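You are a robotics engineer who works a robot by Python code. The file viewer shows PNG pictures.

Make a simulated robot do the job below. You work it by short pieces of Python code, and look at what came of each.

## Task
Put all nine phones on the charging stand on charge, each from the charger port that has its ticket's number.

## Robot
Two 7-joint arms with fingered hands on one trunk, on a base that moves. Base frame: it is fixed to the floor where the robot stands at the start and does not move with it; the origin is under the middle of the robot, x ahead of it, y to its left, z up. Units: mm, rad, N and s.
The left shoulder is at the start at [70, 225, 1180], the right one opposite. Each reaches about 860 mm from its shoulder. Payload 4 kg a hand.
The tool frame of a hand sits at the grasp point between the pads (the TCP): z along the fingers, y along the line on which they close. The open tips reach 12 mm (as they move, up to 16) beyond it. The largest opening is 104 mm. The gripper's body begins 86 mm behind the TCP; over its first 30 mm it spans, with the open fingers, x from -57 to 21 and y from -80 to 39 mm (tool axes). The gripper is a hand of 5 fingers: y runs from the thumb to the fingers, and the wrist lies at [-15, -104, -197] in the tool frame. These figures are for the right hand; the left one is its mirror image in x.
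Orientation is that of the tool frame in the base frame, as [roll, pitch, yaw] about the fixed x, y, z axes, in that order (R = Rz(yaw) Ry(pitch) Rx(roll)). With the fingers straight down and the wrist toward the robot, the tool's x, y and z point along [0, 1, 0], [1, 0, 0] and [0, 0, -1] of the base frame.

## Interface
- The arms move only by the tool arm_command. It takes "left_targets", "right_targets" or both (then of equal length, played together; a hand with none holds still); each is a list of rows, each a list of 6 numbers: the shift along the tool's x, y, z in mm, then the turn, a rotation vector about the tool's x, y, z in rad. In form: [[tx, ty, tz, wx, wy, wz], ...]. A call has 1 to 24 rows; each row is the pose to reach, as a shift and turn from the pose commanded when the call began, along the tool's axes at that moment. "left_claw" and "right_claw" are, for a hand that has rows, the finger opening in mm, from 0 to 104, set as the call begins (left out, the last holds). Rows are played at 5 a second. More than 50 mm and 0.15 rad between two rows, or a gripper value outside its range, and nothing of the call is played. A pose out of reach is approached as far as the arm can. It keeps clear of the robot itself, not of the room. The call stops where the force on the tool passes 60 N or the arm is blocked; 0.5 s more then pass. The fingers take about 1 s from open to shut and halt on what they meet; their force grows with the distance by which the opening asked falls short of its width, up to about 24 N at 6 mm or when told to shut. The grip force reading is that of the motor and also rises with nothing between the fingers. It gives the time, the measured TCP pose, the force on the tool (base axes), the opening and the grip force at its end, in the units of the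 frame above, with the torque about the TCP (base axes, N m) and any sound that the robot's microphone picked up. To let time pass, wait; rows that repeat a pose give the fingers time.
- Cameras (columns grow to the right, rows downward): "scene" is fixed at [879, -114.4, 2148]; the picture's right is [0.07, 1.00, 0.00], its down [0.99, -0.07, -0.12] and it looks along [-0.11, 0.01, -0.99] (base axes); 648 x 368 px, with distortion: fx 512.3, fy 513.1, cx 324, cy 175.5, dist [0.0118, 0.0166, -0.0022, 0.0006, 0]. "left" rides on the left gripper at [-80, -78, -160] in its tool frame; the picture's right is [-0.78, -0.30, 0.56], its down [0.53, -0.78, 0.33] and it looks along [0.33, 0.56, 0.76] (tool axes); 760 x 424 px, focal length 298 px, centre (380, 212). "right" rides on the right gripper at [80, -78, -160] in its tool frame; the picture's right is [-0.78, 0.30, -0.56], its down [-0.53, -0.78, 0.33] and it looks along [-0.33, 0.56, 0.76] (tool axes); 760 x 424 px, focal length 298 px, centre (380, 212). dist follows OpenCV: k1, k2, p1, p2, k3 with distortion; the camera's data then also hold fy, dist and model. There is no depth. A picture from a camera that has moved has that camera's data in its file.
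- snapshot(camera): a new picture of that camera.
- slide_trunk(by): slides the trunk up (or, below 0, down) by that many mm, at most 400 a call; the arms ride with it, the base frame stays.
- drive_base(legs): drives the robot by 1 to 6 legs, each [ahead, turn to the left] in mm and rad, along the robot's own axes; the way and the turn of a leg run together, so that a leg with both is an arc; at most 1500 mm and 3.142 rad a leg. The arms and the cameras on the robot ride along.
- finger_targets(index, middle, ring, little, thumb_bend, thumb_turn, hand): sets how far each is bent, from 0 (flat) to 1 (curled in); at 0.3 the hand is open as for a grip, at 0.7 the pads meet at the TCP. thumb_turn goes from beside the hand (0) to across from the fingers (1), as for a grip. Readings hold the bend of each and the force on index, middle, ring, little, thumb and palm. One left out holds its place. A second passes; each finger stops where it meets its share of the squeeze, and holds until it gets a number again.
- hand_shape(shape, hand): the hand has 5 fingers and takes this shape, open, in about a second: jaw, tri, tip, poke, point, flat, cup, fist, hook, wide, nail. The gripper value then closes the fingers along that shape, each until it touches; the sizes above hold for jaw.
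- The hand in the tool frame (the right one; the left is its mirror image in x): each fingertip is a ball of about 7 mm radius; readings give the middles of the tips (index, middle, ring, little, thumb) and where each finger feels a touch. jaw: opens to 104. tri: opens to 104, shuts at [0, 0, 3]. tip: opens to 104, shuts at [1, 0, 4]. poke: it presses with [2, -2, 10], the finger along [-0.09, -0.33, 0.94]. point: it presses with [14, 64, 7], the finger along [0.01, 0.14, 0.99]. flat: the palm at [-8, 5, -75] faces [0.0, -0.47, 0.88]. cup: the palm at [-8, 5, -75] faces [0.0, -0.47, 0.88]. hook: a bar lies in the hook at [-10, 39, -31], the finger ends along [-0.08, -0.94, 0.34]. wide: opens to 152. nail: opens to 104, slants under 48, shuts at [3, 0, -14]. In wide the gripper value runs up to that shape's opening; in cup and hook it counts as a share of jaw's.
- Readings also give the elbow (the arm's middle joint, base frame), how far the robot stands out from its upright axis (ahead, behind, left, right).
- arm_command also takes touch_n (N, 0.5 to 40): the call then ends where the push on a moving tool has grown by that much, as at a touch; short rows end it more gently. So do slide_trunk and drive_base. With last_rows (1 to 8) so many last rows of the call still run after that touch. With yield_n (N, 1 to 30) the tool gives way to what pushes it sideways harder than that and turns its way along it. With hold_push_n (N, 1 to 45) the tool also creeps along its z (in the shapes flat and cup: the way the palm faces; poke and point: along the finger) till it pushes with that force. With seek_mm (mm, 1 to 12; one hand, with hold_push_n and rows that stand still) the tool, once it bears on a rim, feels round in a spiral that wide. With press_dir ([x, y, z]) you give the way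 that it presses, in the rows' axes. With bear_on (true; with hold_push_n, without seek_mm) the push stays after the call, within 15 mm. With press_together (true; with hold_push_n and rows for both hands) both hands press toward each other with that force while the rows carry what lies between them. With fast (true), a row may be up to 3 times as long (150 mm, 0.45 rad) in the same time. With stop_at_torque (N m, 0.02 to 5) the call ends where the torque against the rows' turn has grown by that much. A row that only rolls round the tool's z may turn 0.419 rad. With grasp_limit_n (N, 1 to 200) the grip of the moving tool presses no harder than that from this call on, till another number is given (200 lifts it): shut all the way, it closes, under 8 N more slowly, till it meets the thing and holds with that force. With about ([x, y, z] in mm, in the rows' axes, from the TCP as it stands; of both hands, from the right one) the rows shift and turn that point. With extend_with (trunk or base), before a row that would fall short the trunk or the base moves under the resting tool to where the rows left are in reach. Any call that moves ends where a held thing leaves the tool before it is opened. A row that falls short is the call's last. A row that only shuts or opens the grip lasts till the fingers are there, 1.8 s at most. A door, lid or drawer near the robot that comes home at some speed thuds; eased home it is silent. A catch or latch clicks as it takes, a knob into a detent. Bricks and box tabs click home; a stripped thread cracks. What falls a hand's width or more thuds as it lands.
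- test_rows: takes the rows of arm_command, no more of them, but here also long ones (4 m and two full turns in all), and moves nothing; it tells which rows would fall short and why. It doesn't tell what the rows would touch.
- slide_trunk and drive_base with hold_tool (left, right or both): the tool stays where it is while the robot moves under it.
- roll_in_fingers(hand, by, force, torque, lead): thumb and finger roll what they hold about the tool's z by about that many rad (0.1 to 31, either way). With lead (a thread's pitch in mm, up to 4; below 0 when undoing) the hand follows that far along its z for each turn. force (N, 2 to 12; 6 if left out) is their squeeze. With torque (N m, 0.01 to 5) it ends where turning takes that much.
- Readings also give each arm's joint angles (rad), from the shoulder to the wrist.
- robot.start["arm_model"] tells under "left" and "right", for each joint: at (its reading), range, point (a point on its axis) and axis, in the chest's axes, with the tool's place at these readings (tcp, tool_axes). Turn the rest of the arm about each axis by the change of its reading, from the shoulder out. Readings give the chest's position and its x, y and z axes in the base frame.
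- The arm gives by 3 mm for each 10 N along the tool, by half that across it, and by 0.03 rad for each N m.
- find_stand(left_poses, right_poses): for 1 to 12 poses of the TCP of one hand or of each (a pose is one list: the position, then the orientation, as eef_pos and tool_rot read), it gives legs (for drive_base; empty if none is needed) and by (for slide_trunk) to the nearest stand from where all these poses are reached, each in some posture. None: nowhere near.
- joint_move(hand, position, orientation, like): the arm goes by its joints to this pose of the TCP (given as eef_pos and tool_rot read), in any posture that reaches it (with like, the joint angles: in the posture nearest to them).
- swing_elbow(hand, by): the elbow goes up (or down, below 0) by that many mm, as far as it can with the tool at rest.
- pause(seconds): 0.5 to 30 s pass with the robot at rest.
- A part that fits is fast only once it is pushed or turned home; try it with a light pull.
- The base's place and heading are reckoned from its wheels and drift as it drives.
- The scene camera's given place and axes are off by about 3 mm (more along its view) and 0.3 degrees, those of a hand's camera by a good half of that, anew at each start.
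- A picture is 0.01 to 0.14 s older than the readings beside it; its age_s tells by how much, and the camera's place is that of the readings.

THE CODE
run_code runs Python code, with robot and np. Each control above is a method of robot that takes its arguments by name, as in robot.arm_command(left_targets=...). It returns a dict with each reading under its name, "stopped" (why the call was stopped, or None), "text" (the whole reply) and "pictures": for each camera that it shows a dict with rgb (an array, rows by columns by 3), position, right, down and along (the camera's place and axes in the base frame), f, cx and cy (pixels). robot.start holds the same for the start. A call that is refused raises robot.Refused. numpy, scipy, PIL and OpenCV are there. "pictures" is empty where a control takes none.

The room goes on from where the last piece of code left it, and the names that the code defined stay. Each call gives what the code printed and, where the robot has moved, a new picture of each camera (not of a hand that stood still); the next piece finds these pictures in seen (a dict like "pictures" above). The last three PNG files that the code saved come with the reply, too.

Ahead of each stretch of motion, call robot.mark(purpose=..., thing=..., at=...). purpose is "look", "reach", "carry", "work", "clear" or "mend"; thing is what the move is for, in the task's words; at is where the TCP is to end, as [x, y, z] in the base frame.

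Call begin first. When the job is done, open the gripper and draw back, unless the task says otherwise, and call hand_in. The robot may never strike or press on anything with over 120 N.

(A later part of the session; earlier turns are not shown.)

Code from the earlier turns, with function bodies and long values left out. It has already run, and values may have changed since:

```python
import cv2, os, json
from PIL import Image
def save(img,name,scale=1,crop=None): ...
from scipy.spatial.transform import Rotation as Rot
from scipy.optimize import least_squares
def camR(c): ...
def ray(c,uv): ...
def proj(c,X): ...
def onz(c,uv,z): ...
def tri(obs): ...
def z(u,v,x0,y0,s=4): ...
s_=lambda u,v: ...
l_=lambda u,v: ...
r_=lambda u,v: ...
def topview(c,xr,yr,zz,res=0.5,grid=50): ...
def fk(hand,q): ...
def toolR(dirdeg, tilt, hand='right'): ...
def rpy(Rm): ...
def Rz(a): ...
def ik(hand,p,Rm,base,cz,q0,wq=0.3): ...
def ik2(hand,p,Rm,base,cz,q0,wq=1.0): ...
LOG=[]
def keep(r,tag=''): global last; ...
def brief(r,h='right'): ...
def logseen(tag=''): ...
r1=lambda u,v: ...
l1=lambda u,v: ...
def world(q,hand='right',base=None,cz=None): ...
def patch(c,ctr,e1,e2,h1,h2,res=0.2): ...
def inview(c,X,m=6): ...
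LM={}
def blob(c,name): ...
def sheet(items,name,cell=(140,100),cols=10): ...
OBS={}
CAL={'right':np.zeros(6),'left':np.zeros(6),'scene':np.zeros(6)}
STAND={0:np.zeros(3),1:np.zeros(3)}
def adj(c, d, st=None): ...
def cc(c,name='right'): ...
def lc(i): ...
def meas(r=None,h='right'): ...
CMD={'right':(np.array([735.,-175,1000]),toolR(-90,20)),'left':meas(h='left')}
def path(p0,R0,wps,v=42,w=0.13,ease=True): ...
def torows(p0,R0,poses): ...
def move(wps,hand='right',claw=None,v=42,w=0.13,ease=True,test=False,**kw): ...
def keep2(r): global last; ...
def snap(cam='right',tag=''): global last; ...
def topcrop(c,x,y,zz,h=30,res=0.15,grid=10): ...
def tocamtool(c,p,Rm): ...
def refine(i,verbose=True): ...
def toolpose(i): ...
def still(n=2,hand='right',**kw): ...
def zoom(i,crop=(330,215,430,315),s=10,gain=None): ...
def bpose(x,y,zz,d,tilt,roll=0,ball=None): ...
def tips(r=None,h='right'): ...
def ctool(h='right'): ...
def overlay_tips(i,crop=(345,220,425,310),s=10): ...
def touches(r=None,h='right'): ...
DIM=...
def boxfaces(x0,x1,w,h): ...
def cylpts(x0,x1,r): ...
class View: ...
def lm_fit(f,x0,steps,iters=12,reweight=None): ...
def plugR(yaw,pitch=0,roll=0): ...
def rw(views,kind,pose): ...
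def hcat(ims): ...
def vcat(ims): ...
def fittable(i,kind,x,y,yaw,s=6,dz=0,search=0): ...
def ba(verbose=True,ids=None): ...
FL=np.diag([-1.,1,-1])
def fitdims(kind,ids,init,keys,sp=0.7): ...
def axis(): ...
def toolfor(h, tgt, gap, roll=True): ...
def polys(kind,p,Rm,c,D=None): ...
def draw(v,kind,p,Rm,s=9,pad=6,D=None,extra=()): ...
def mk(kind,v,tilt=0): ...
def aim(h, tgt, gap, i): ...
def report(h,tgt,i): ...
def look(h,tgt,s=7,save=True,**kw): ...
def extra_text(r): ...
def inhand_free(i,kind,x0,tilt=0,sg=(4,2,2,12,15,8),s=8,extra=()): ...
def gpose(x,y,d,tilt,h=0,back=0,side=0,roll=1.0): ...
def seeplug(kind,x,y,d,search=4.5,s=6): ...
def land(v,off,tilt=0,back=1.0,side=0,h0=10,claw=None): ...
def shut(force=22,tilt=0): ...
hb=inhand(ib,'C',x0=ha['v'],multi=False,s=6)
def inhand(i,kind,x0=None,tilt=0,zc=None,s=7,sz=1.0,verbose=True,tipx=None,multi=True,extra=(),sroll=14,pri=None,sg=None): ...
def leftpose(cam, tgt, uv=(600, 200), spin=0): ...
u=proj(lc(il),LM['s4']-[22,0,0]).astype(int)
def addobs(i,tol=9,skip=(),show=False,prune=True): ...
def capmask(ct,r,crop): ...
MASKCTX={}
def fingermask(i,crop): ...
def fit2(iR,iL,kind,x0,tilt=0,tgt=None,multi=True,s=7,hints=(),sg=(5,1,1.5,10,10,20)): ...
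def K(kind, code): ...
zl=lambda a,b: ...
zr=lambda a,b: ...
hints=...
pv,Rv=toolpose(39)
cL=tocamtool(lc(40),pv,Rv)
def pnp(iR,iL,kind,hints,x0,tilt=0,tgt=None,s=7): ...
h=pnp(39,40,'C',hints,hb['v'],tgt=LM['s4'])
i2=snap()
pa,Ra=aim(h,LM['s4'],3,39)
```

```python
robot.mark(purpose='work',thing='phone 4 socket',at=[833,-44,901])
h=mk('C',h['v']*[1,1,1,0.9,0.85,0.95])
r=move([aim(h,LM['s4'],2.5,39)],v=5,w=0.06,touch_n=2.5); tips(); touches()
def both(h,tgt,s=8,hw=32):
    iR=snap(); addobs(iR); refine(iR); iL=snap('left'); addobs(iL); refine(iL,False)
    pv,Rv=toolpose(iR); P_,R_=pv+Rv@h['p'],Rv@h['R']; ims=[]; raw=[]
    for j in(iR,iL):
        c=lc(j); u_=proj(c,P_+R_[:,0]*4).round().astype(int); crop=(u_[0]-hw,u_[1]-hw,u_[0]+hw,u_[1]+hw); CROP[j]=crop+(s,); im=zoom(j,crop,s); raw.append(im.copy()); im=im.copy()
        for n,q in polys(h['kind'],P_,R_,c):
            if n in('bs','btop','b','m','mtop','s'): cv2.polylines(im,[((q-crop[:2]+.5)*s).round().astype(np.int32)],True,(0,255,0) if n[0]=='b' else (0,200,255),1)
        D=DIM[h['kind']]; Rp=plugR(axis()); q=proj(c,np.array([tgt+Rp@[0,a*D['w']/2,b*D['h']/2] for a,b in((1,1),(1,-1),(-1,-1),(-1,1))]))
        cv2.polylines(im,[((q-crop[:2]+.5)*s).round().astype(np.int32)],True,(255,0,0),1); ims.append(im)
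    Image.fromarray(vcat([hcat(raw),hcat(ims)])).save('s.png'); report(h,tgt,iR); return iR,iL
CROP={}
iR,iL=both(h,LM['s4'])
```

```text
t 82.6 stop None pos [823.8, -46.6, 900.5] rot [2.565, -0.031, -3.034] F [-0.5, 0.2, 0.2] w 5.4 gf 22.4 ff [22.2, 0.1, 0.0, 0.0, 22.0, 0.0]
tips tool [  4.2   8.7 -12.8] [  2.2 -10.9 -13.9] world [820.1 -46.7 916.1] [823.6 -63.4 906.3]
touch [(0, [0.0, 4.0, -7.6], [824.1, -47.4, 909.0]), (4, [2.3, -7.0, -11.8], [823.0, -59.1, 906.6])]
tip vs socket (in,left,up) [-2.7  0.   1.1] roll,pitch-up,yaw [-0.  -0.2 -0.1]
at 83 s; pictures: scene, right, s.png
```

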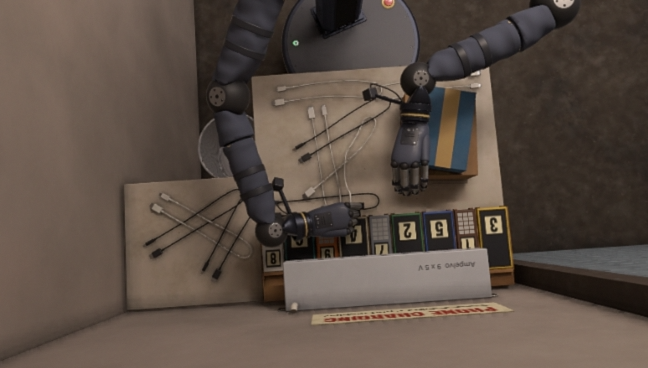

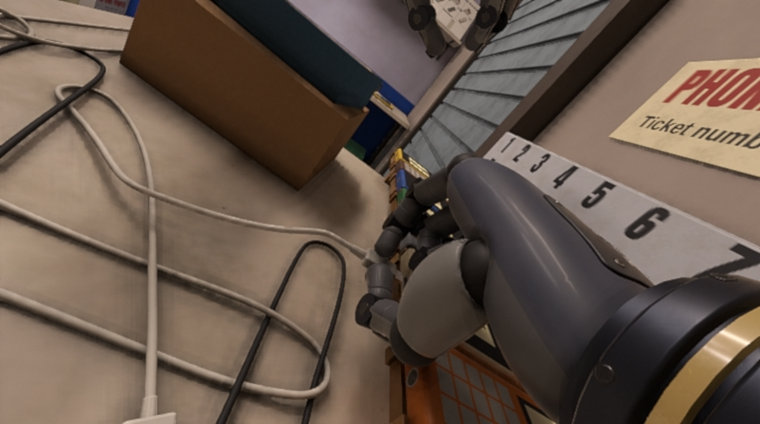

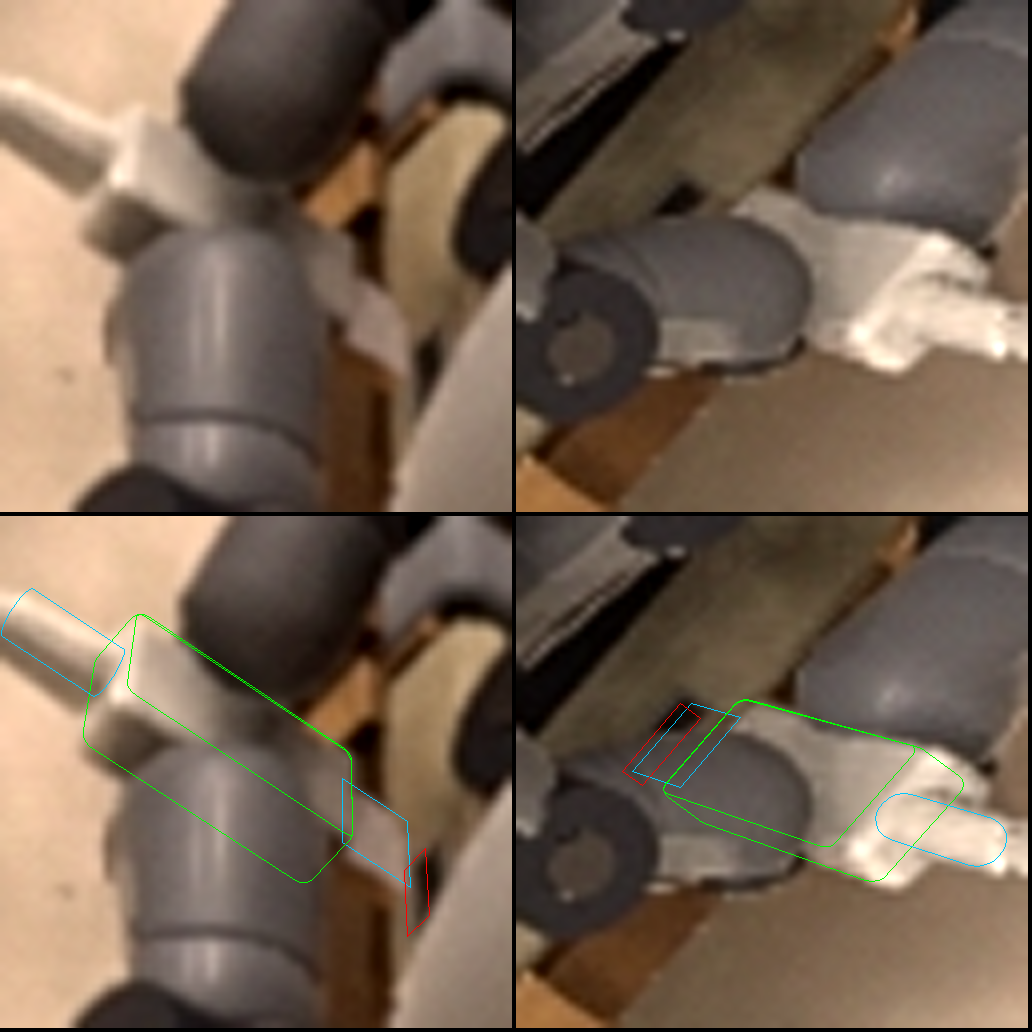

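```python
def joint(iR,iL,h,ptsR,ptsL,tgt,sockR=None,sg=(.5,.5,.5,2,2,3),s=8,save=True):
    kind,tilt=h['kind'],h['tilt']; e=LOG[iR]; cR=ctool(); cL=lc(iL); Rb=Rot.from_euler('y',np.radians(tilt)).as_matrix()@FL
    ns=[k[1] for k in OBS if k[0]==iR]; pm,Rm_=meas(e['r']); pm=pm+POFF
    def px(j,q,o): cr=CROP[j]; return z(q[0]-o,q[1],cr[0],cr[1],cr[4])
    oL=(CROP[iR][2]-CROP[iR][0])*CROP[iR][4]+4
    def f(u):
        c=adj(e['c'],CAL['right']+u[6:],STAND[e['stand']]); Rt=camR(c).T@camR(cR); pt=c['position']-Rt@cR['position']
        p,Rm=u[:3],Rb@plugR(*u[3:6]); out=[(u[:6]-h['v'])/sg,u[6:]/np.array([.8]*3+[.0013]*3),(pt-pm)/1.0]
        out+=[(proj(c,LM[n])-OBS[(iR,n)])/.35 for n in ns]
        if sockR is not None: out.append((proj(c,tgt)-px(iR,sockR,0))/.5)
        out+=[(proj(cR,p+Rm@K(kind,k))-px(iR,q,0))/.7 for k,q in ptsR.items()]
        out+=[(proj(cL,pt+Rt@(p+Rm@K(kind,k)))-px(iL,q,oL))/.6 for k,q in ptsL.items()]
        return np.concatenate(out)
    r=least_squares(f,np.r_[h['v'],e.get('pn',np.zeros(6))],x_scale=[1]*9+[.002]*3,loss='soft_l1',f_scale=2); e['pn']=r.x[6:]; n=mk(kind,r.x[:6],tilt); n['i']=iR
    k=len(ptsR)+len(ptsL); print('joint',r.x[:6],'tip',n['tip'],'tool',toolpose(iR)[0],'meas',pm,ns,'res',(r.fun[-2*k:]*.65).reshape(-1,2).round(1).tolist()); n['e']=report(n,tgt,iR)
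    if save: Image.fromarray(overlay(n,tgt,iR,iL)).save('s.png')
    return n
def overlay(h,tgt,iR,iL):
    pv,Rv=toolpose(iR); P_,R_=pv+Rv@h['p'],Rv@h['R']; ims=[]
    for j in(iR,iL):
        c=lc(j); crop=CROP[j][:4]; s=CROP[j][4]; im=zoom(j,crop,s).copy()
        for n,q in polys(h['kind'],P_,R_,c):
            if n in('bs','btop','b','m','mtop','s'): cv2.polylines(im,[((q-crop[:2]+.5)*s).round().astype(np.int32)],True,(0,255,0) if n[0]=='b' else (0,200,255),1)
        D=DIM[h['kind']]; Rp=plugR(axis()); q=proj(c,np.array([tgt+Rp@[0,a*D['w']/2,b*D['h']/2] for a,b in((1,1),(1,-1),(-1,-1),(-1,1))]))
        cv2.polylines(im,[((q-crop[:2]+.5)*s).round().astype(np.int32)],True,(255,0,0),1); ims.append(im)
    return hcat(ims)
POFF=np.zeros(3)
print(np.mean([toolpose(j)[0]-meas(LOG[j]['r'])[0] for j in(7,14,15,16,18,19,20,21,22,23,29,30,31,32,33,34,36,37,38)],0))
h=joint(iR,iL,h,dict(blt=(140,112),brt=(118,180),bru=(85,232),flt=(352,240),frt=(352,315),mlt=(402,312),mru=(405,378)),dict(brt=(935,238),blt=(858,335),bru=(985,270),blu=(893,365),frt=(765,187),scc=(1003,333)),LM['s4'],sockR=(424,385))
```

```text
[-0.15 -0.   -0.5 ]
joint [  2.53  -1.93 -10.04  -3.6    6.75 -33.58] tip [-14.46  -2.99 -12.06] tool [823.84 -46.29 899.99] meas [823.8 -46.6 900.5] [] res [[-0.8, -1.0], [0.6, -0.2], [-0.7, 0.1], [-0.2, -0.1], [0.1, 0.6], [0.8, -0.8], [-1.4, 1.7], [0.1, -0.4], [-1.3, 0.1], [0.0, 0.1], [0.6, 0.7], [-1.9, -0.8], [0.2, -0.2]]
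tip vs socket (in,left,up) [-3.9 -0.4  1.4] roll,pitch-up,yaw [-0.8  1.9 -0.2]
at 83 s; pictures: s.png
```

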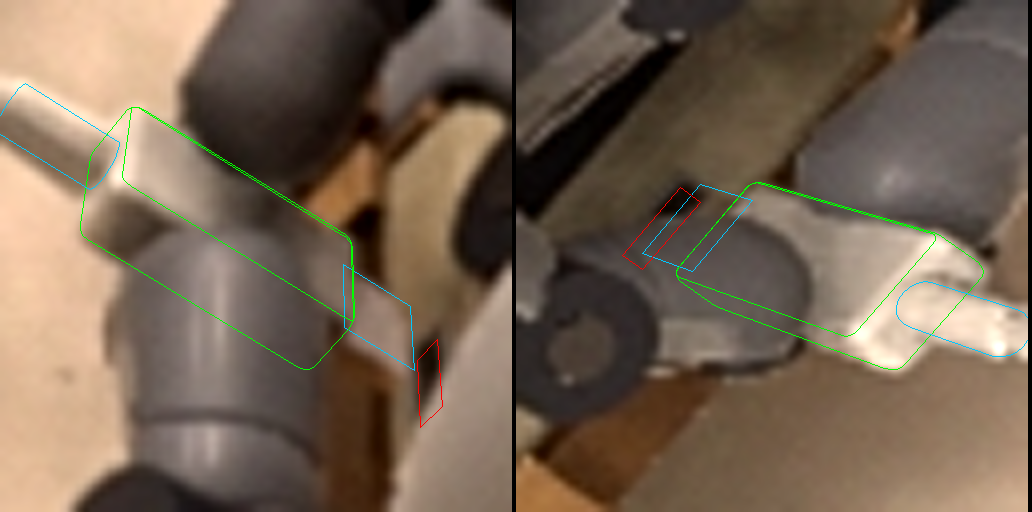

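```python
p0,R0=CMD['right']; U=plugR(axis())[:,0]
pa=p0+[1.5,0.3,-1.1]
r=move([(pa,R0),(pa+U*8,R0)],v=1.2,ease=False,touch_n=3); tips(); touches(); print(extra_text(r))
iR,iL=both(h,LM['s4'])
```

```text
t 83.7 stop stopped in row 3 (right hand): the force on the tool changed by as much as was asked; the commanded pose now lies on the row's line, as far along as the tool got pos [825.7, -47.3, 898.5] rot [2.571, -0.031, -3.037] F [-1.5, 0.9, 0.7] w 5.4 gf 21.6 ff [22.5, 0.0, 0.0, 0.0, 23.8, 0.0]
tips tool [  4.2   8.7 -12.8] [  2.2 -10.9 -13.9] world [822.  -47.3 914.1] [825.4 -64.1 904.4]
touch [(0, [0.3, 4.3, -7.6], [825.7, -47.8, 907.2]), (4, [3.2, -7.4, -11.3], [824.0, -59.9, 904.1])]
["stopped in row 3 (right hand): the force on the tool changed by as much as was asked; the commanded pose now lies on the row's line, as far along as the tool got"]
tip vs socket (in,left,up) [-2.2 -0.9 -0.8] roll,pitch-up,yaw [-0.9  2.1 -0.5]
at 84 s; pictures: scene, s.png
```

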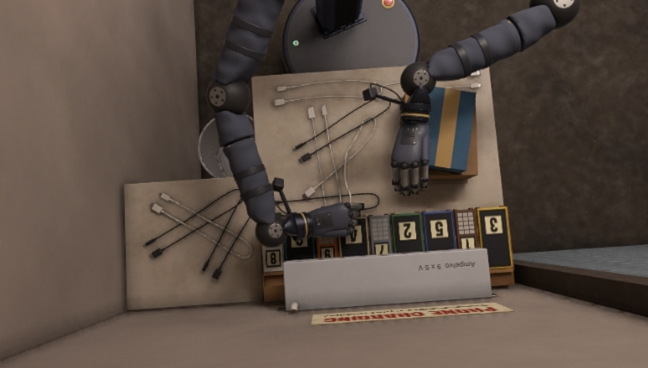

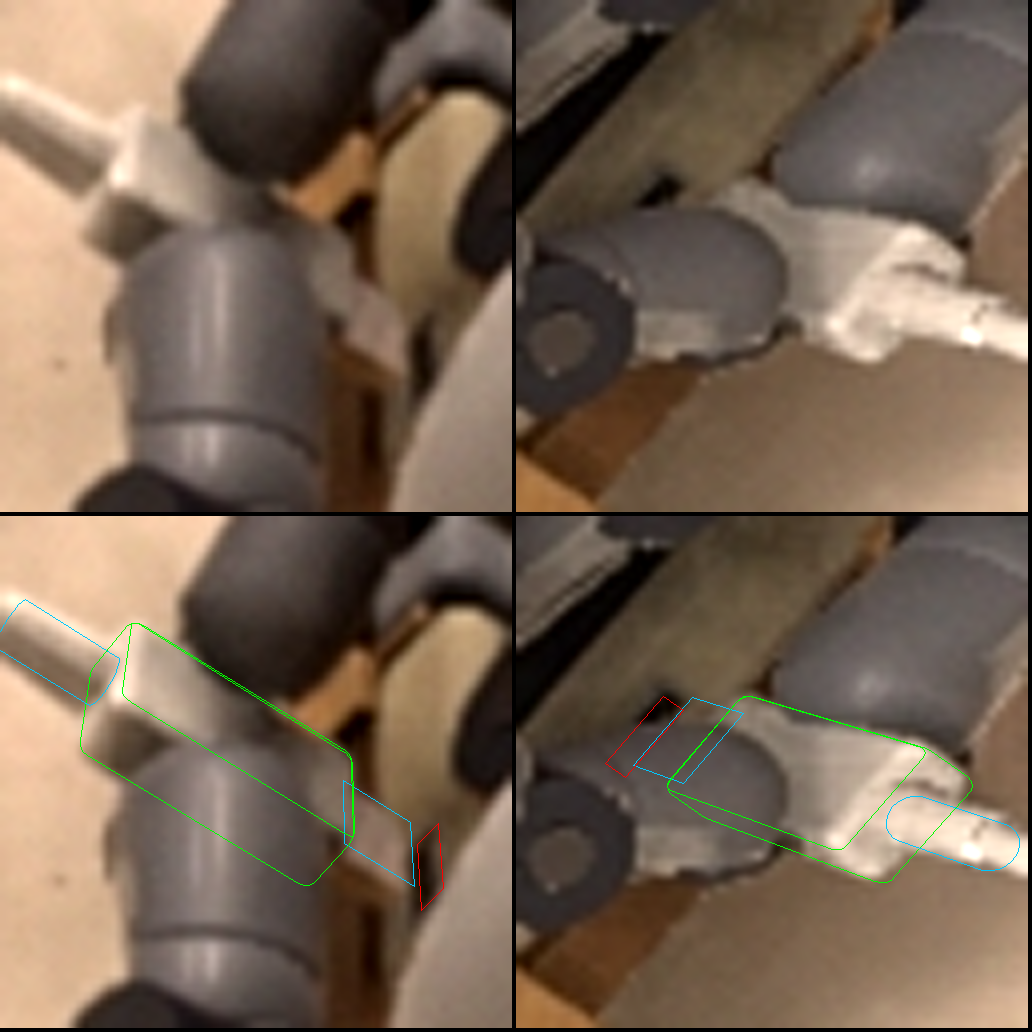

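```python
robot.mark(purpose='mend',thing='white cable, phone plug',at=[739,-24,844])
p0,R0=CMD['right']; pg,Rg=gpose(738,-23.5,-30,0,h=0,back=0,roll=6)
r=move([(p0+[-14,0,3],R0),((765,-35,890),Rot.from_rotvec(0.65*Rot.from_matrix(Rg@R0.T).as_rotvec()).as_matrix()@R0),(pg+[0,0,14],Rg)],v=25,w=0.12)
r=move([(pg+[0,0,-3],Rg)],v=4,ease=False,touch_n=2.5); tips(); touches()
p0,R0=CMD['right']; pg,Rg=gpose(738,-23.5,-30,0,h=3.5,back=0,roll=-2.5)
r=move([(pg,Rg)],claw=22,v=2,w=0.05,ease=False); tips(); touches()
v,off,i=seeplug('C',738,-23.5,-30,search=6)
```

```text
t 86.1 stop None pos [742.3, -22.6, 858.1] rot [3.029, -0.005, 2.625] F [-0.3, 1.7, -0.2] w 5.4 gf 22.0 ff [21.0, 0.0, 0.1, 0.0, 21.1, 0.0]
t 87.7 stop stopped in row 5 (right hand): the force on the tool changed by as much as was asked; the commanded pose now lies on the row's line, as far along as the tool got pos [740.5, -22.4, 846.3] rot [3.033, -0.005, 2.625] F [-0.2, -0.1, 0.2] w 6.7 gf 22.0 ff [19.8, 0.0, 0.1, 0.0, 19.6, 0.0]
tips tool [  5.    7.4 -14.9] [  2.  -13.2 -13.4] world [739.1 -15.  861.9] [731.6 -34.1 858.2]
touch [(0, [0.2, 2.9, -10.4], [741.2, -20.8, 857.0]), (4, [2.1, -9.3, -12.9], [733.5, -30.6, 858.1])]
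t 89.0 stop None pos [741.6, -24.1, 846.3] rot [-3.104, 0.005, 2.614] F [0.8, 0.2, 1.2] w 21.7 gf 0.0 ff [0.0, 0.0, 0.0, 0.0, 0.0, 0.0]
tips tool [  3.7  17.2 -14.2] [  1.9 -18.9 -13.6] world [747.3  -6.9 859.8] [730.6 -39.  860.6]
touch None
pic 46 ['p3', 'p4', 's2', 't2', 's5', 't5'] shift [-0.2  1.  -0.5] rot [ 0.8 -0.7  0.3] rms 0.08
plug [729.04 -29.18 -37.66] in tool [  8.3 -11.1  -6.2] hand dir -30.2 off [ 1.06  0.48 -0.48]
at 89 s; pictures: scene, right, s.png
```

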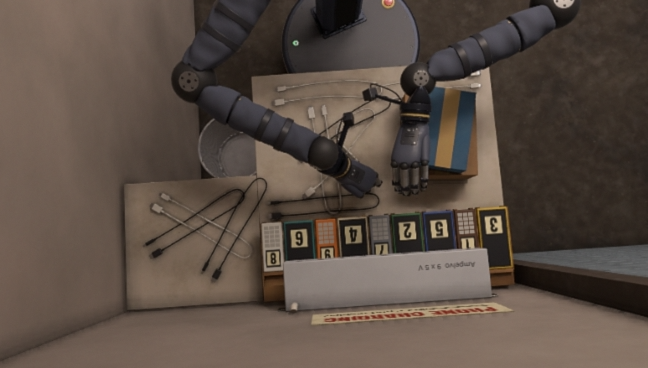

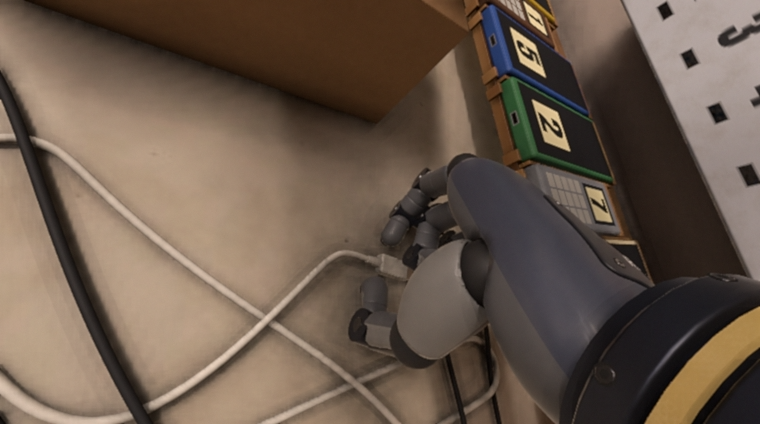

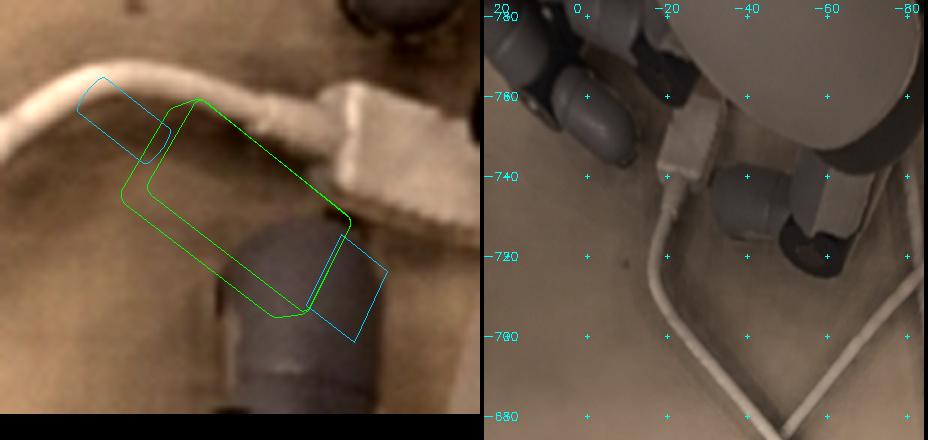

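```python
v,im=fittable(i,'C',749,-26,-17,search=3); print(v)
def land(v,off,tilt=0,back=1.5,side=0,h0=9,claw=None,roll=-2,pre=()):
    pg,Rg=gpose(v[0],v[1],v[2],tilt,back=back,side=side,roll=roll); pg[:2]-=off[:2]
    r=move(list(pre)+[(pg+[0,0,h0],Rg)],claw=claw,v=15)
    r=move([(pg+[0,0,-4],Rg)],v=4,ease=False,touch_n=2.5); tips(); touches()
p0,R0=CMD['right']
land(v,off,pre=[(p0+[1,0,6],R0)])
v,off,i=seeplug('C',*v,search=3)
```

```text
[750.44 -25.42 -19.14]
t 90.0 stop None pos [753.7, -24.6, 852.5] rot [-3.107, -0.003, 2.803] F [-0.2, -0.5, 0.5] w 21.8 gf 0.0 ff [0.1, 0.0, 0.1, 0.0, 0.1, 0.0]
t 91.5 stop stopped in row 4 (right hand): the force on the tool changed by as much as was asked; the commanded pose now lies on the row's line, as far along as the tool got pos [753.1, -26.2, 843.4] rot [-3.107, -0.003, 2.802] F [-0.1, 0.3, 0.9] w 21.5 gf 0.1 ff [1.5, 0.0, 0.0, 0.0, 0.0, 0.0]
tips tool [  3.7  17.2 -14.2] [  2.9 -19.2 -14.8] world [755.5  -8.3 857. ] [744.2 -42.9 858.9]
touch [(0, [5.5, 19.6, -6.7], [754.5, -5.7, 849.4])]
pic 47 ['p2', 'p3', 's2', 't2', 's5', 't5', 's1', 't1'] shift [ 0.2  0.2 -0.1] rot [ 0.5 -0.1  0.1] rms 0.1
plug [750.29 -24.98 -20.13] in tool [  2.7  -0.5 -10. ] hand dir -19.5 off [-0.2   0.42 -0.51]
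at 91 s; pictures: scene, right, s.png
```

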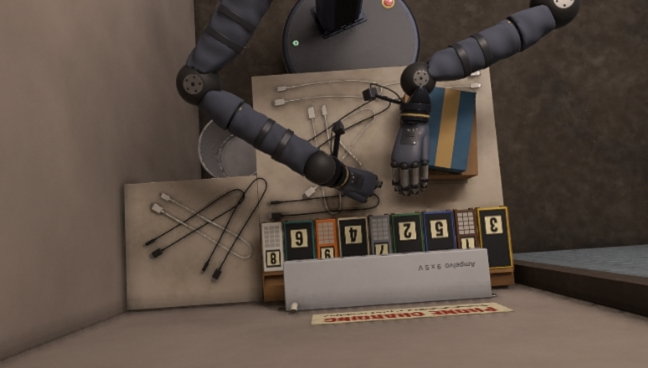

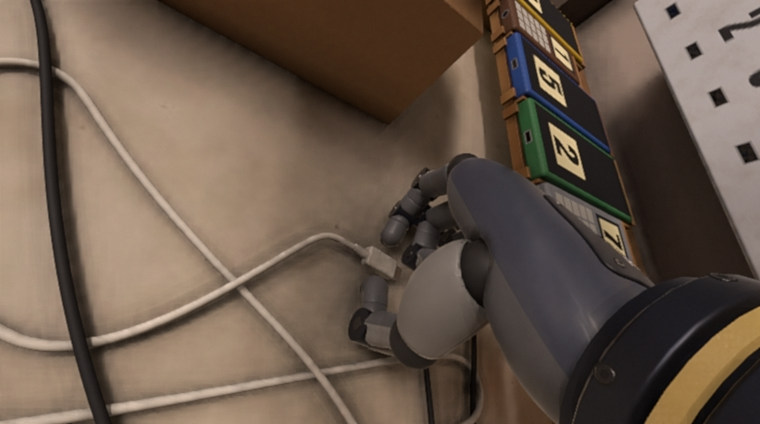

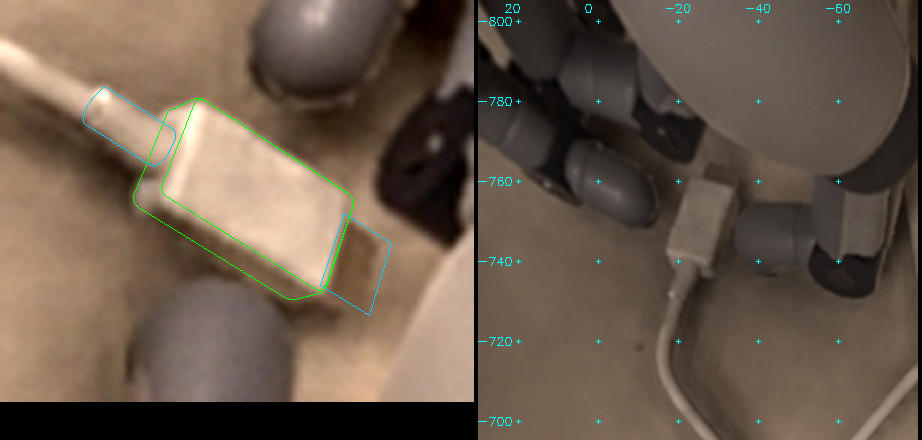

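```python
p0,R0=CMD['right']; dn=(R0.T@[0,0,-1.]).round(4).tolist()
r=move([(p0+1.5*R0[:,0],R0)],ease=False,hold_push_n=2.5,press_dir=dn)
r=still(2,hold_push_n=2.5,press_dir=dn,right_claw=0,grasp_limit_n=5); tips(); touches(); ia=snap()
r=still(2,hold_push_n=2.5,press_dir=dn,right_claw=0,grasp_limit_n=14); tips(); touches(); ib=snap()
robot.mark(purpose='carry',thing='white cable, phone plug',at=[820,-53,898])
p0,R0=CMD['right']
r=move([(p0+[0,0,24],R0)],v=8,ease=False); tips(); touches(); ic=snap()
hs=[inhand(j,'C',s=6) for j in(ia,ib,ic)]
Image.fromarray(vcat([hcat([a['im'] for a in hs]),hcat([zoom(j,(350,230,420,300),6) for j in (ia,ib,ic)])])).save('s.png')
```

```text
t 91.9 stop None pos [752.1, -27.8, 844.1] rot [-3.109, 0.0, 2.799] F [1.9, -1.0, 2.1] w 22.0 gf 0.0 ff [2.8, 0.1, 0.0, 0.0, 0.1, 0.0]
t 93.6 stop None pos [751.1, -25.5, 844.6] rot [-3.106, -0.003, 2.799] F [-0.4, 1.0, 2.7] w 7.6 gf 4.7 ff [6.1, 0.0, 0.0, 0.0, 4.0, 0.1]
tips tool [  2.3  10.2 -15.3] [  2.  -13.1 -15.1] world [752.6 -14.6 859.5] [745.  -36.7 860.2]
touch [(0, [3.5, 8.0, -10.0], [750.6, -16.5, 854.3]), (4, [3.0, -6.7, -15.5], [746.3, -30.3, 860.3])]
t 94.5 stop None pos [751.4, -25.5, 844.6] rot [-3.106, -0.003, 2.799] F [0.4, 0.2, 3.4] w 7.1 gf 14.0 ff [14.2, 0.0, 0.0, 0.0, 11.9, 0.0]
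tips tool [  4.5   8.3 -14.2] [  3.1 -12.4 -15.8] world [750.2 -15.7 858.5] [744.6 -35.6 860.8]
touch [(0, [3.1, 5.7, -11.6], [750.6, -18.7, 856.0]), (4, [2.9, -6.7, -14.6], [746.6, -30.4, 859.4])]
t 95.8 stop None pos [752.0, -25.9, 866.4] rot [-3.106, -0.001, 2.799] F [-0.1, -0.2, 0.4] w 6.5 gf 14.1 ff [11.7, 0.0, 0.0, 0.0, 11.9, 0.0]
tips tool [  4.5   8.3 -14.2] [  3.1 -12.4 -15.8] world [750.7 -16.1 880.3] [745.1 -36.  882.6]
touch [(0, [1.0, 5.4, -12.2], [753.0, -20.1, 878.4]), (4, [2.6, -7.9, -13.9], [747.1, -32.0, 880.6])]
inhand 48 [  0.81  -1.1  -10.79   1.34  -4.58  -0.89] prior [  2.15  -1.05 -10.  ] tip [-16.26  -0.7   -9.42] cost 194
inhand 49 [  0.91  -1.25 -11.6    0.04  -7.36  -6.02] prior [ 3.8  -1.65 -9.8 ] tip [-16.09  -1.24  -9.41] cost 141
inhand 50 [  0.72  -1.2  -11.64   0.23  -8.05  -4.44] prior [ 3.8  -1.65 -9.8 ] tip [-16.25  -1.13  -9.24] cost 309
at 96 s; pictures: scene, right, s.png
```

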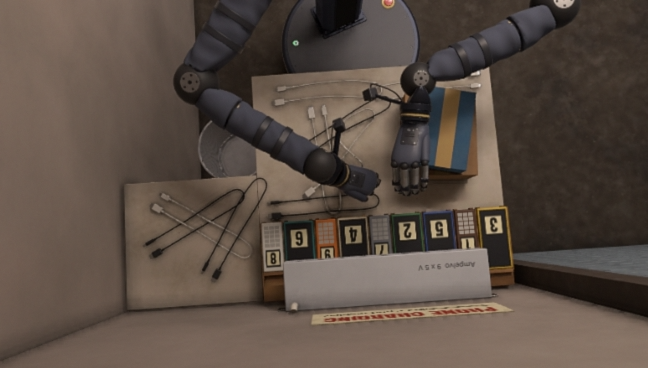

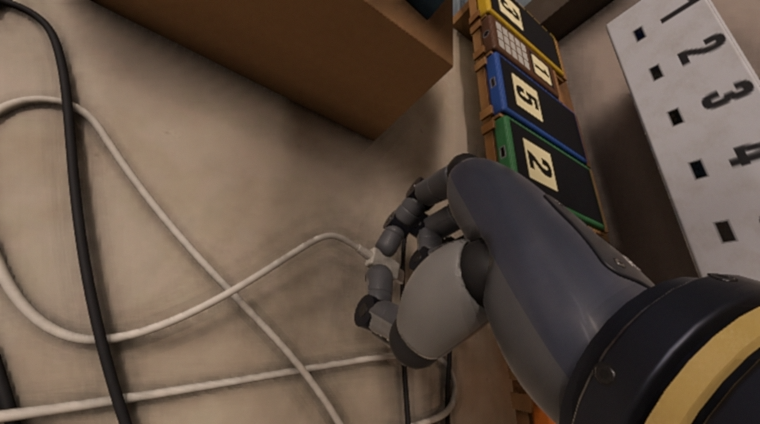

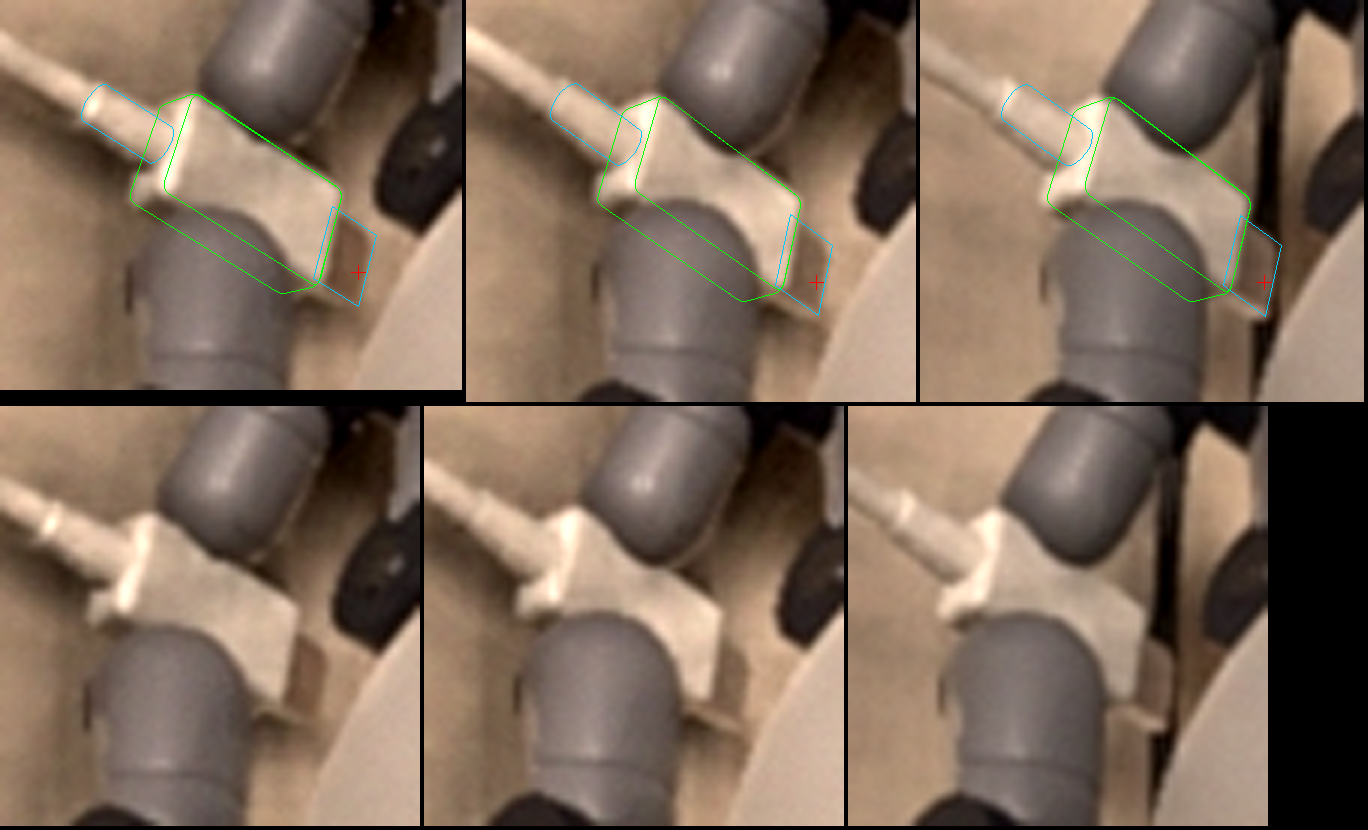

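```python
h=mk('C',hs[2]['v']); pt,Rt=toolfor(h,LM['s4'],7)
r=move([((785,-42,895),Rt),(pt+[0,1,1.2],Rt)],v=25,w=0.1); tips(); touches()
iR,iL=both(h,LM['s4'])
h2=fit2(iR,iL,'C',h['v'],tgt=LM['s4'],multi=False,sg=(1,1,1,4,4,5)); Image.fromarray(h2['im']).save('l.png')
```

```text
t 97.7 stop None pos [819.5, -50.7, 895.2] rot [3.06, 0.146, 3.128] F [-0.6, 0.2, -0.5] w 6.0 gf 14.1 ff [13.4, 0.0, 0.1, 0.1, 13.3, 0.0]
tips tool [  9.5   7.8 -13.9] [  3.2 -11.6 -14.8] world [808.1 -43.9 908.2] [814.2 -63.4 908.4]
touch [(0, [6.3, 3.7, -11.7], [811.6, -47.9, 906.1]), (4, [4.1, -6.9, -14.5], [813.3, -58.7, 908.3])]
pic 51 ['p1', 'p2', 'p3', 's9', 't1', 't3'] shift [ 0.1  0.3 -0. ] rot [-0.4  2.1  2. ] rms 0.1
tip vs socket (in,left,up) [-7.9  1.5 -0.3] roll,pitch-up,yaw [0.2 0.2 0.3]
fit2 [  2.25  -2.33 -13.6    2.34 -10.44  -3.65] tip [-14.59  -1.64 -10.49] cost 1145
tip vs socket (in,left,up) [-9.8  0.9  0.7] roll,pitch-up,yaw [ 0.7 -2.   2.6]
at 98 s; pictures: scene, right, s.png, l.png
```

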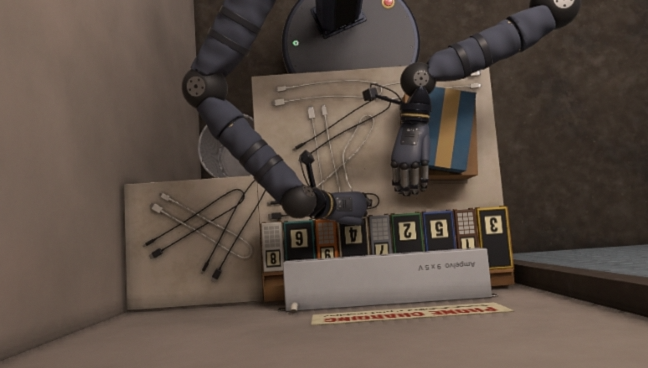

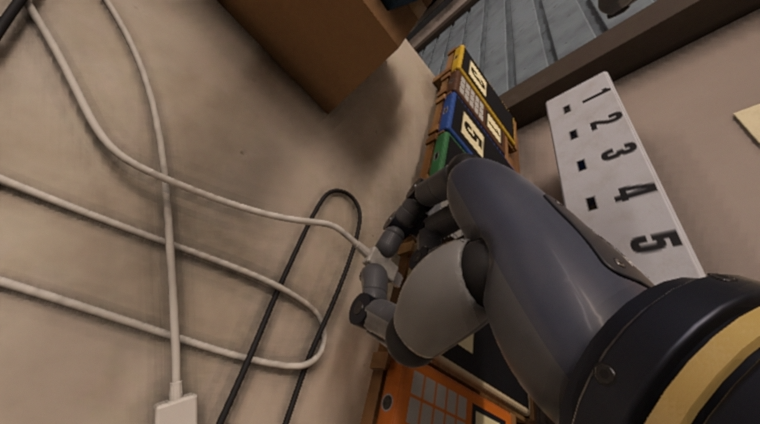

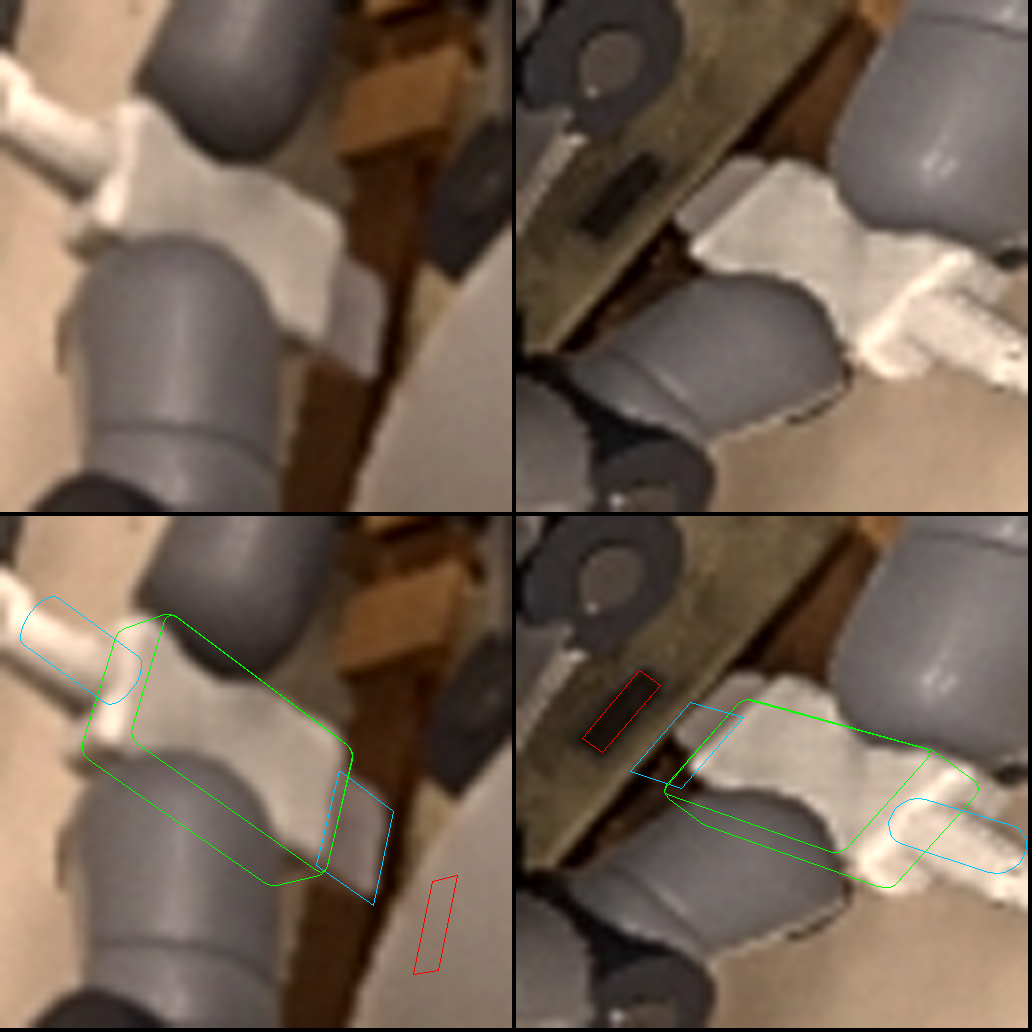

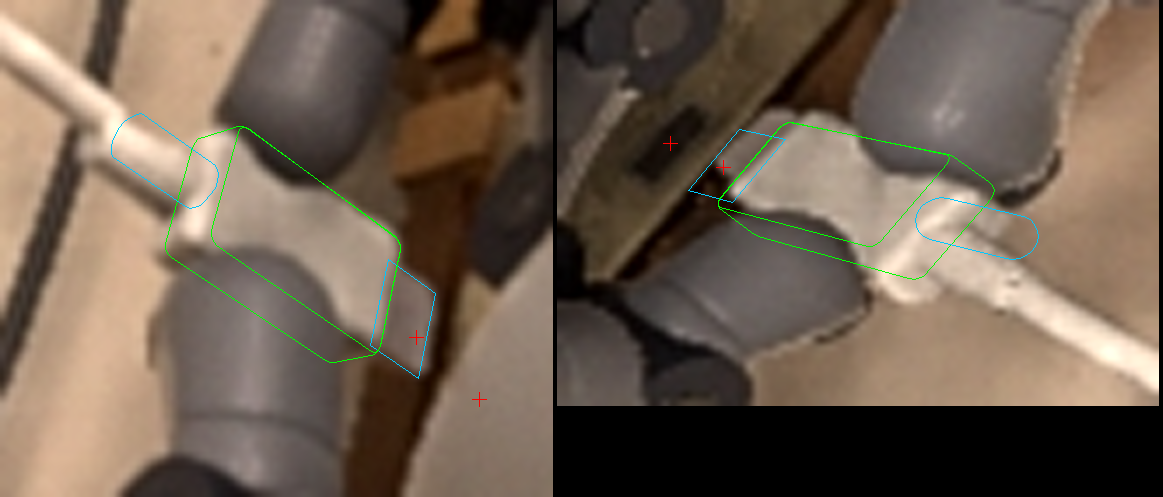

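```python
h=joint(iR,iL,h,dict(blt=(135,100),brt=(100,222),bru=(70,245),flt=(345,218),frt=(325,340),mlt=(385,275),mrt=(375,372)),dict(brt=(968,255),blt=(860,352),bru=(1003,283),blu=(895,377),frt=(795,158),flt=(690,250),mrt=(740,153),mlt=(672,215)),LM['s4'],sg=(4,3,3,15,15,15))
h2=fit2(iR,iL,'C',h['v'],tgt=LM['s4'],multi=False,sg=(1,1,1,4,4,5)); Image.fromarray(h2['im']).save('l.png')
```

```text
joint [  2.78  -2.01 -12.58  -4.61  -0.29  -5.95] tip [-14.3   -3.38 -12.49] tool [820.37 -49.87 895.08] meas [819.5 -50.7 895.2] ['p1', 'p2', 'p3', 's9', 't1', 't3'] res [[1.0, -2.0], [-0.4, -2.7], [-2.1, -2.7], [0.1, 2.0], [-1.9, 1.5], [1.0, 3.1], [-0.9, 2.4], [-0.1, -1.0], [0.9, -0.6], [1.2, -0.2], [2.2, 0.4], [-3.6, 0.4], [-1.4, 0.3], [-3.9, 0.1], [-3.6, 1.0]]
tip vs socket (in,left,up) [-10.6  -1.2   2.6] roll,pitch-up,yaw [-0.6  7.5 -5.2]
fit2 [  2.78  -1.46 -12.19  -5.74   1.4  -11.67] tip [-14.26  -3.18 -12.61] cost 1252
tip vs socket (in,left,up) [-10.7  -1.    2.7] roll,pitch-up,yaw [-6.1  9.1 -6.5]
at 98 s; pictures: s.png, l.png
```

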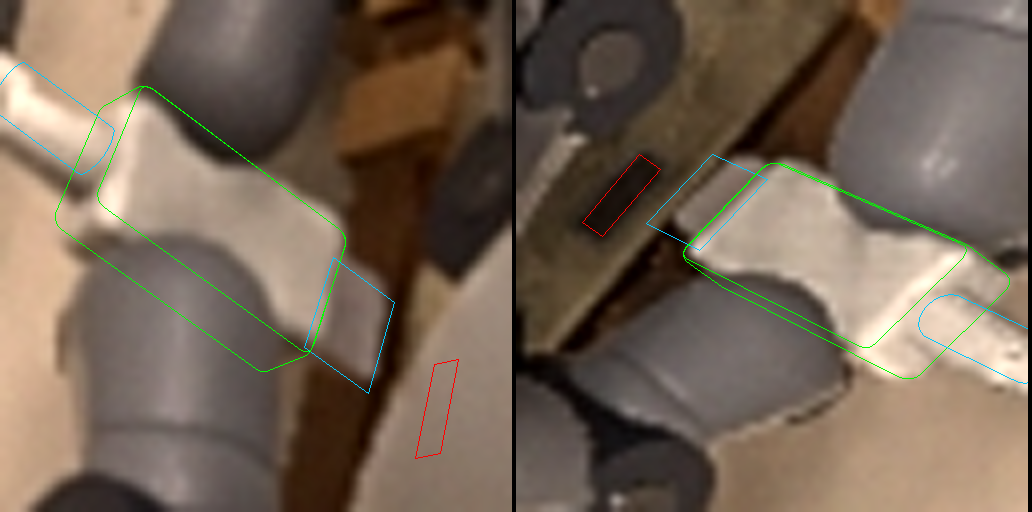

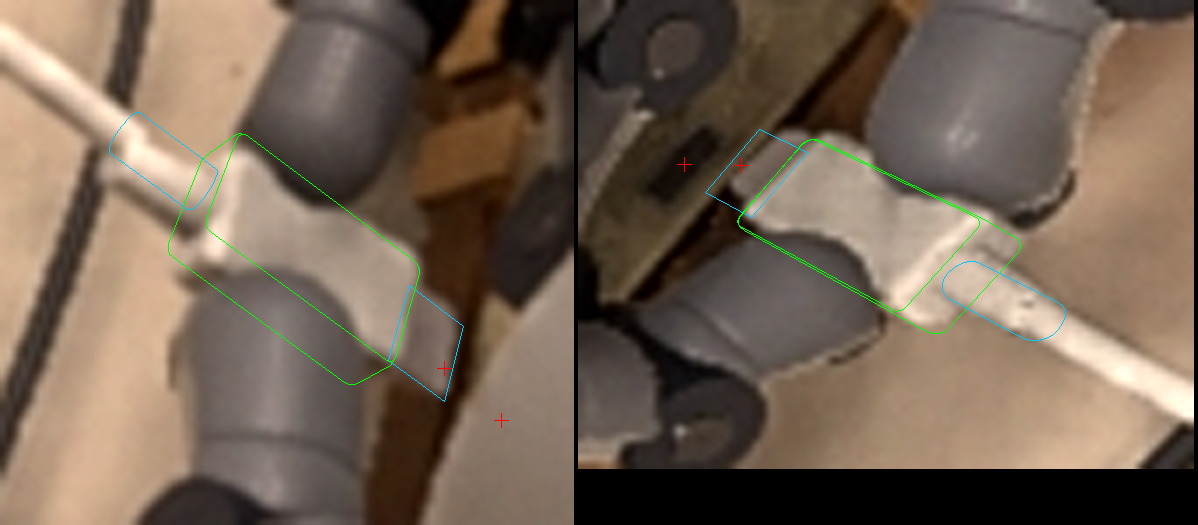

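```python
def both(h,tgt,s=8,hw=32,ahead=4):
    iR=snap(); iL=snap('left'); addobs(iR); refine(iR); addobs(iL); refine(iL,False)
    pv,Rv=toolpose(iR); P_,R_=pv+Rv@h['p'],Rv@h['R']; raw=[]
    for j in(iR,iL):
        u_=proj(lc(j),P_+R_[:,0]*ahead).round().astype(int); CROP[j]=(u_[0]-hw,u_[1]-hw,u_[0]+hw,u_[1]+hw,s); raw.append(zoom(j,CROP[j][:4],s))
    Image.fromarray(vcat([hcat(raw),overlay(h,tgt,iR,iL)])).save('s.png'); report(h,tgt,iR); return iR,iL
r=keep2(robot.pause(seconds=0.5)); tips(); touches(); print(r['right_finger forces'])
iR,iL=both(h,LM['s4'],ahead=0)
```

```text
tips tool [  4.4   9.1 -13.2] [  5.4 -13.9 -15.4] world [813.  -42.8 907.9] [811.7 -65.9 908.1]
touch [(0, [4.6, 4.6, -11.8], [813.0, -47.2, 906.1]), (4, [4.7, -8.0, -13.9], [812.6, -59.9, 907.2])]
[12.5, 0.0, 0.0, 0.0, 12.4, 0.1]
pic 53 ['p1', 'p2', 'p3', 's9', 't1', 't3'] shift [ 0.1  0.3 -0. ] rot [-0.5  2.   2. ] rms 0.11
tip vs socket (in,left,up) [-10.4  -1.2   2.1] roll,pitch-up,yaw [-0.6  7.6 -5.2]
at 98 s; pictures: scene, s.png
```

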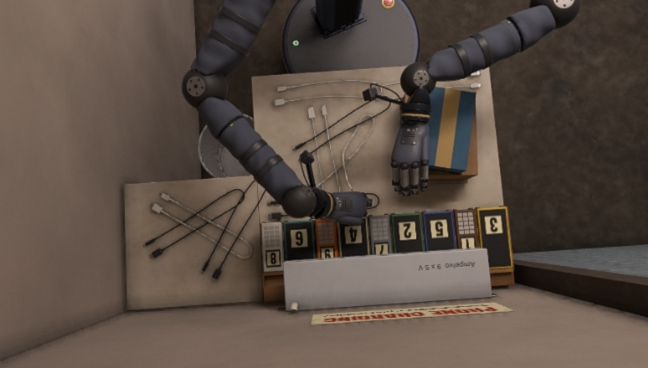

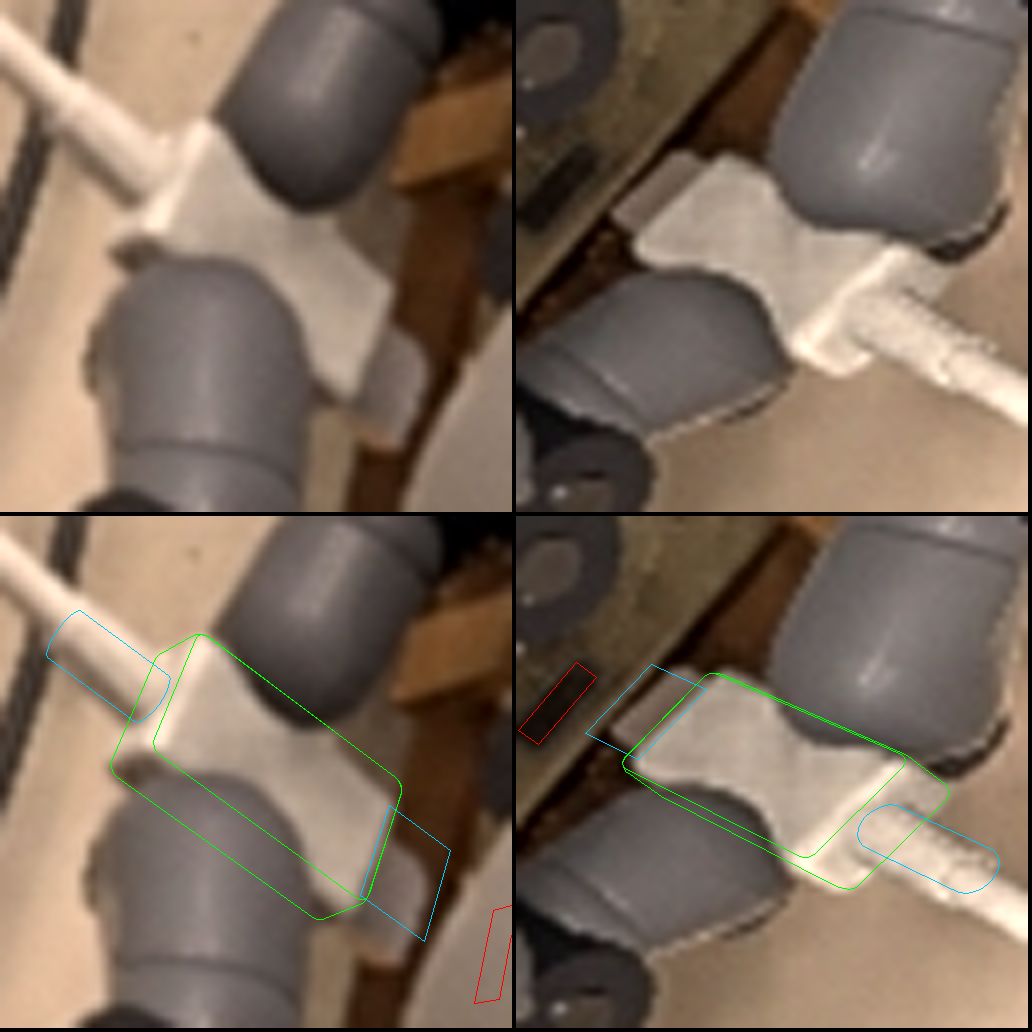

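```python
ims=[]
for k in range(4):
    r=keep2(robot.pause(seconds=0.5)); print(r['time'],r['right_fingertips'][0],r['right_fingertips'][4],r['right_touch'][0],r['right_touch'][4],r['right_finger forces'],r['right_width'],r['right_grip_force'])
    ims.append(zoom(snap(),(350,235,415,300),5))
Image.fromarray(hcat(ims)).save('s.png')
```

```text
99.0 [4.4, 9.1, -13.2] [4.1, -13.5, -15.2] [4.7, 4.0, -13.3] [5.1, -7.8, -14.6] [12.6, 0.0, 0.0, 0.0, 12.6, 0.0] 6.1 13.9
99.5 [4.4, 9.1, -13.2] [4.1, -13.5, -15.2] [3.8, 4.1, -13.2] [4.6, -8.1, -15.4] [12.6, 0.1, 0.0, 0.1, 12.6, 0.1] 6.1 14.1
100.0 [4.4, 9.1, -13.2] [4.1, -13.3, -15.0] [2.1, 3.8, -12.0] [4.0, -8.0, -14.4] [12.8, 0.0, 0.0, 0.0, 12.7, 0.0] 6.1 13.7
100.5 [4.4, 9.1, -13.2] [4.1, -13.3, -15.0] [2.1, 3.5, -11.9] [4.7, -7.8, -13.9] [12.6, 0.0, 0.0, 0.1, 12.8, 0.0] 6.1 13.8
at 100 s; pictures: scene, s.png
```

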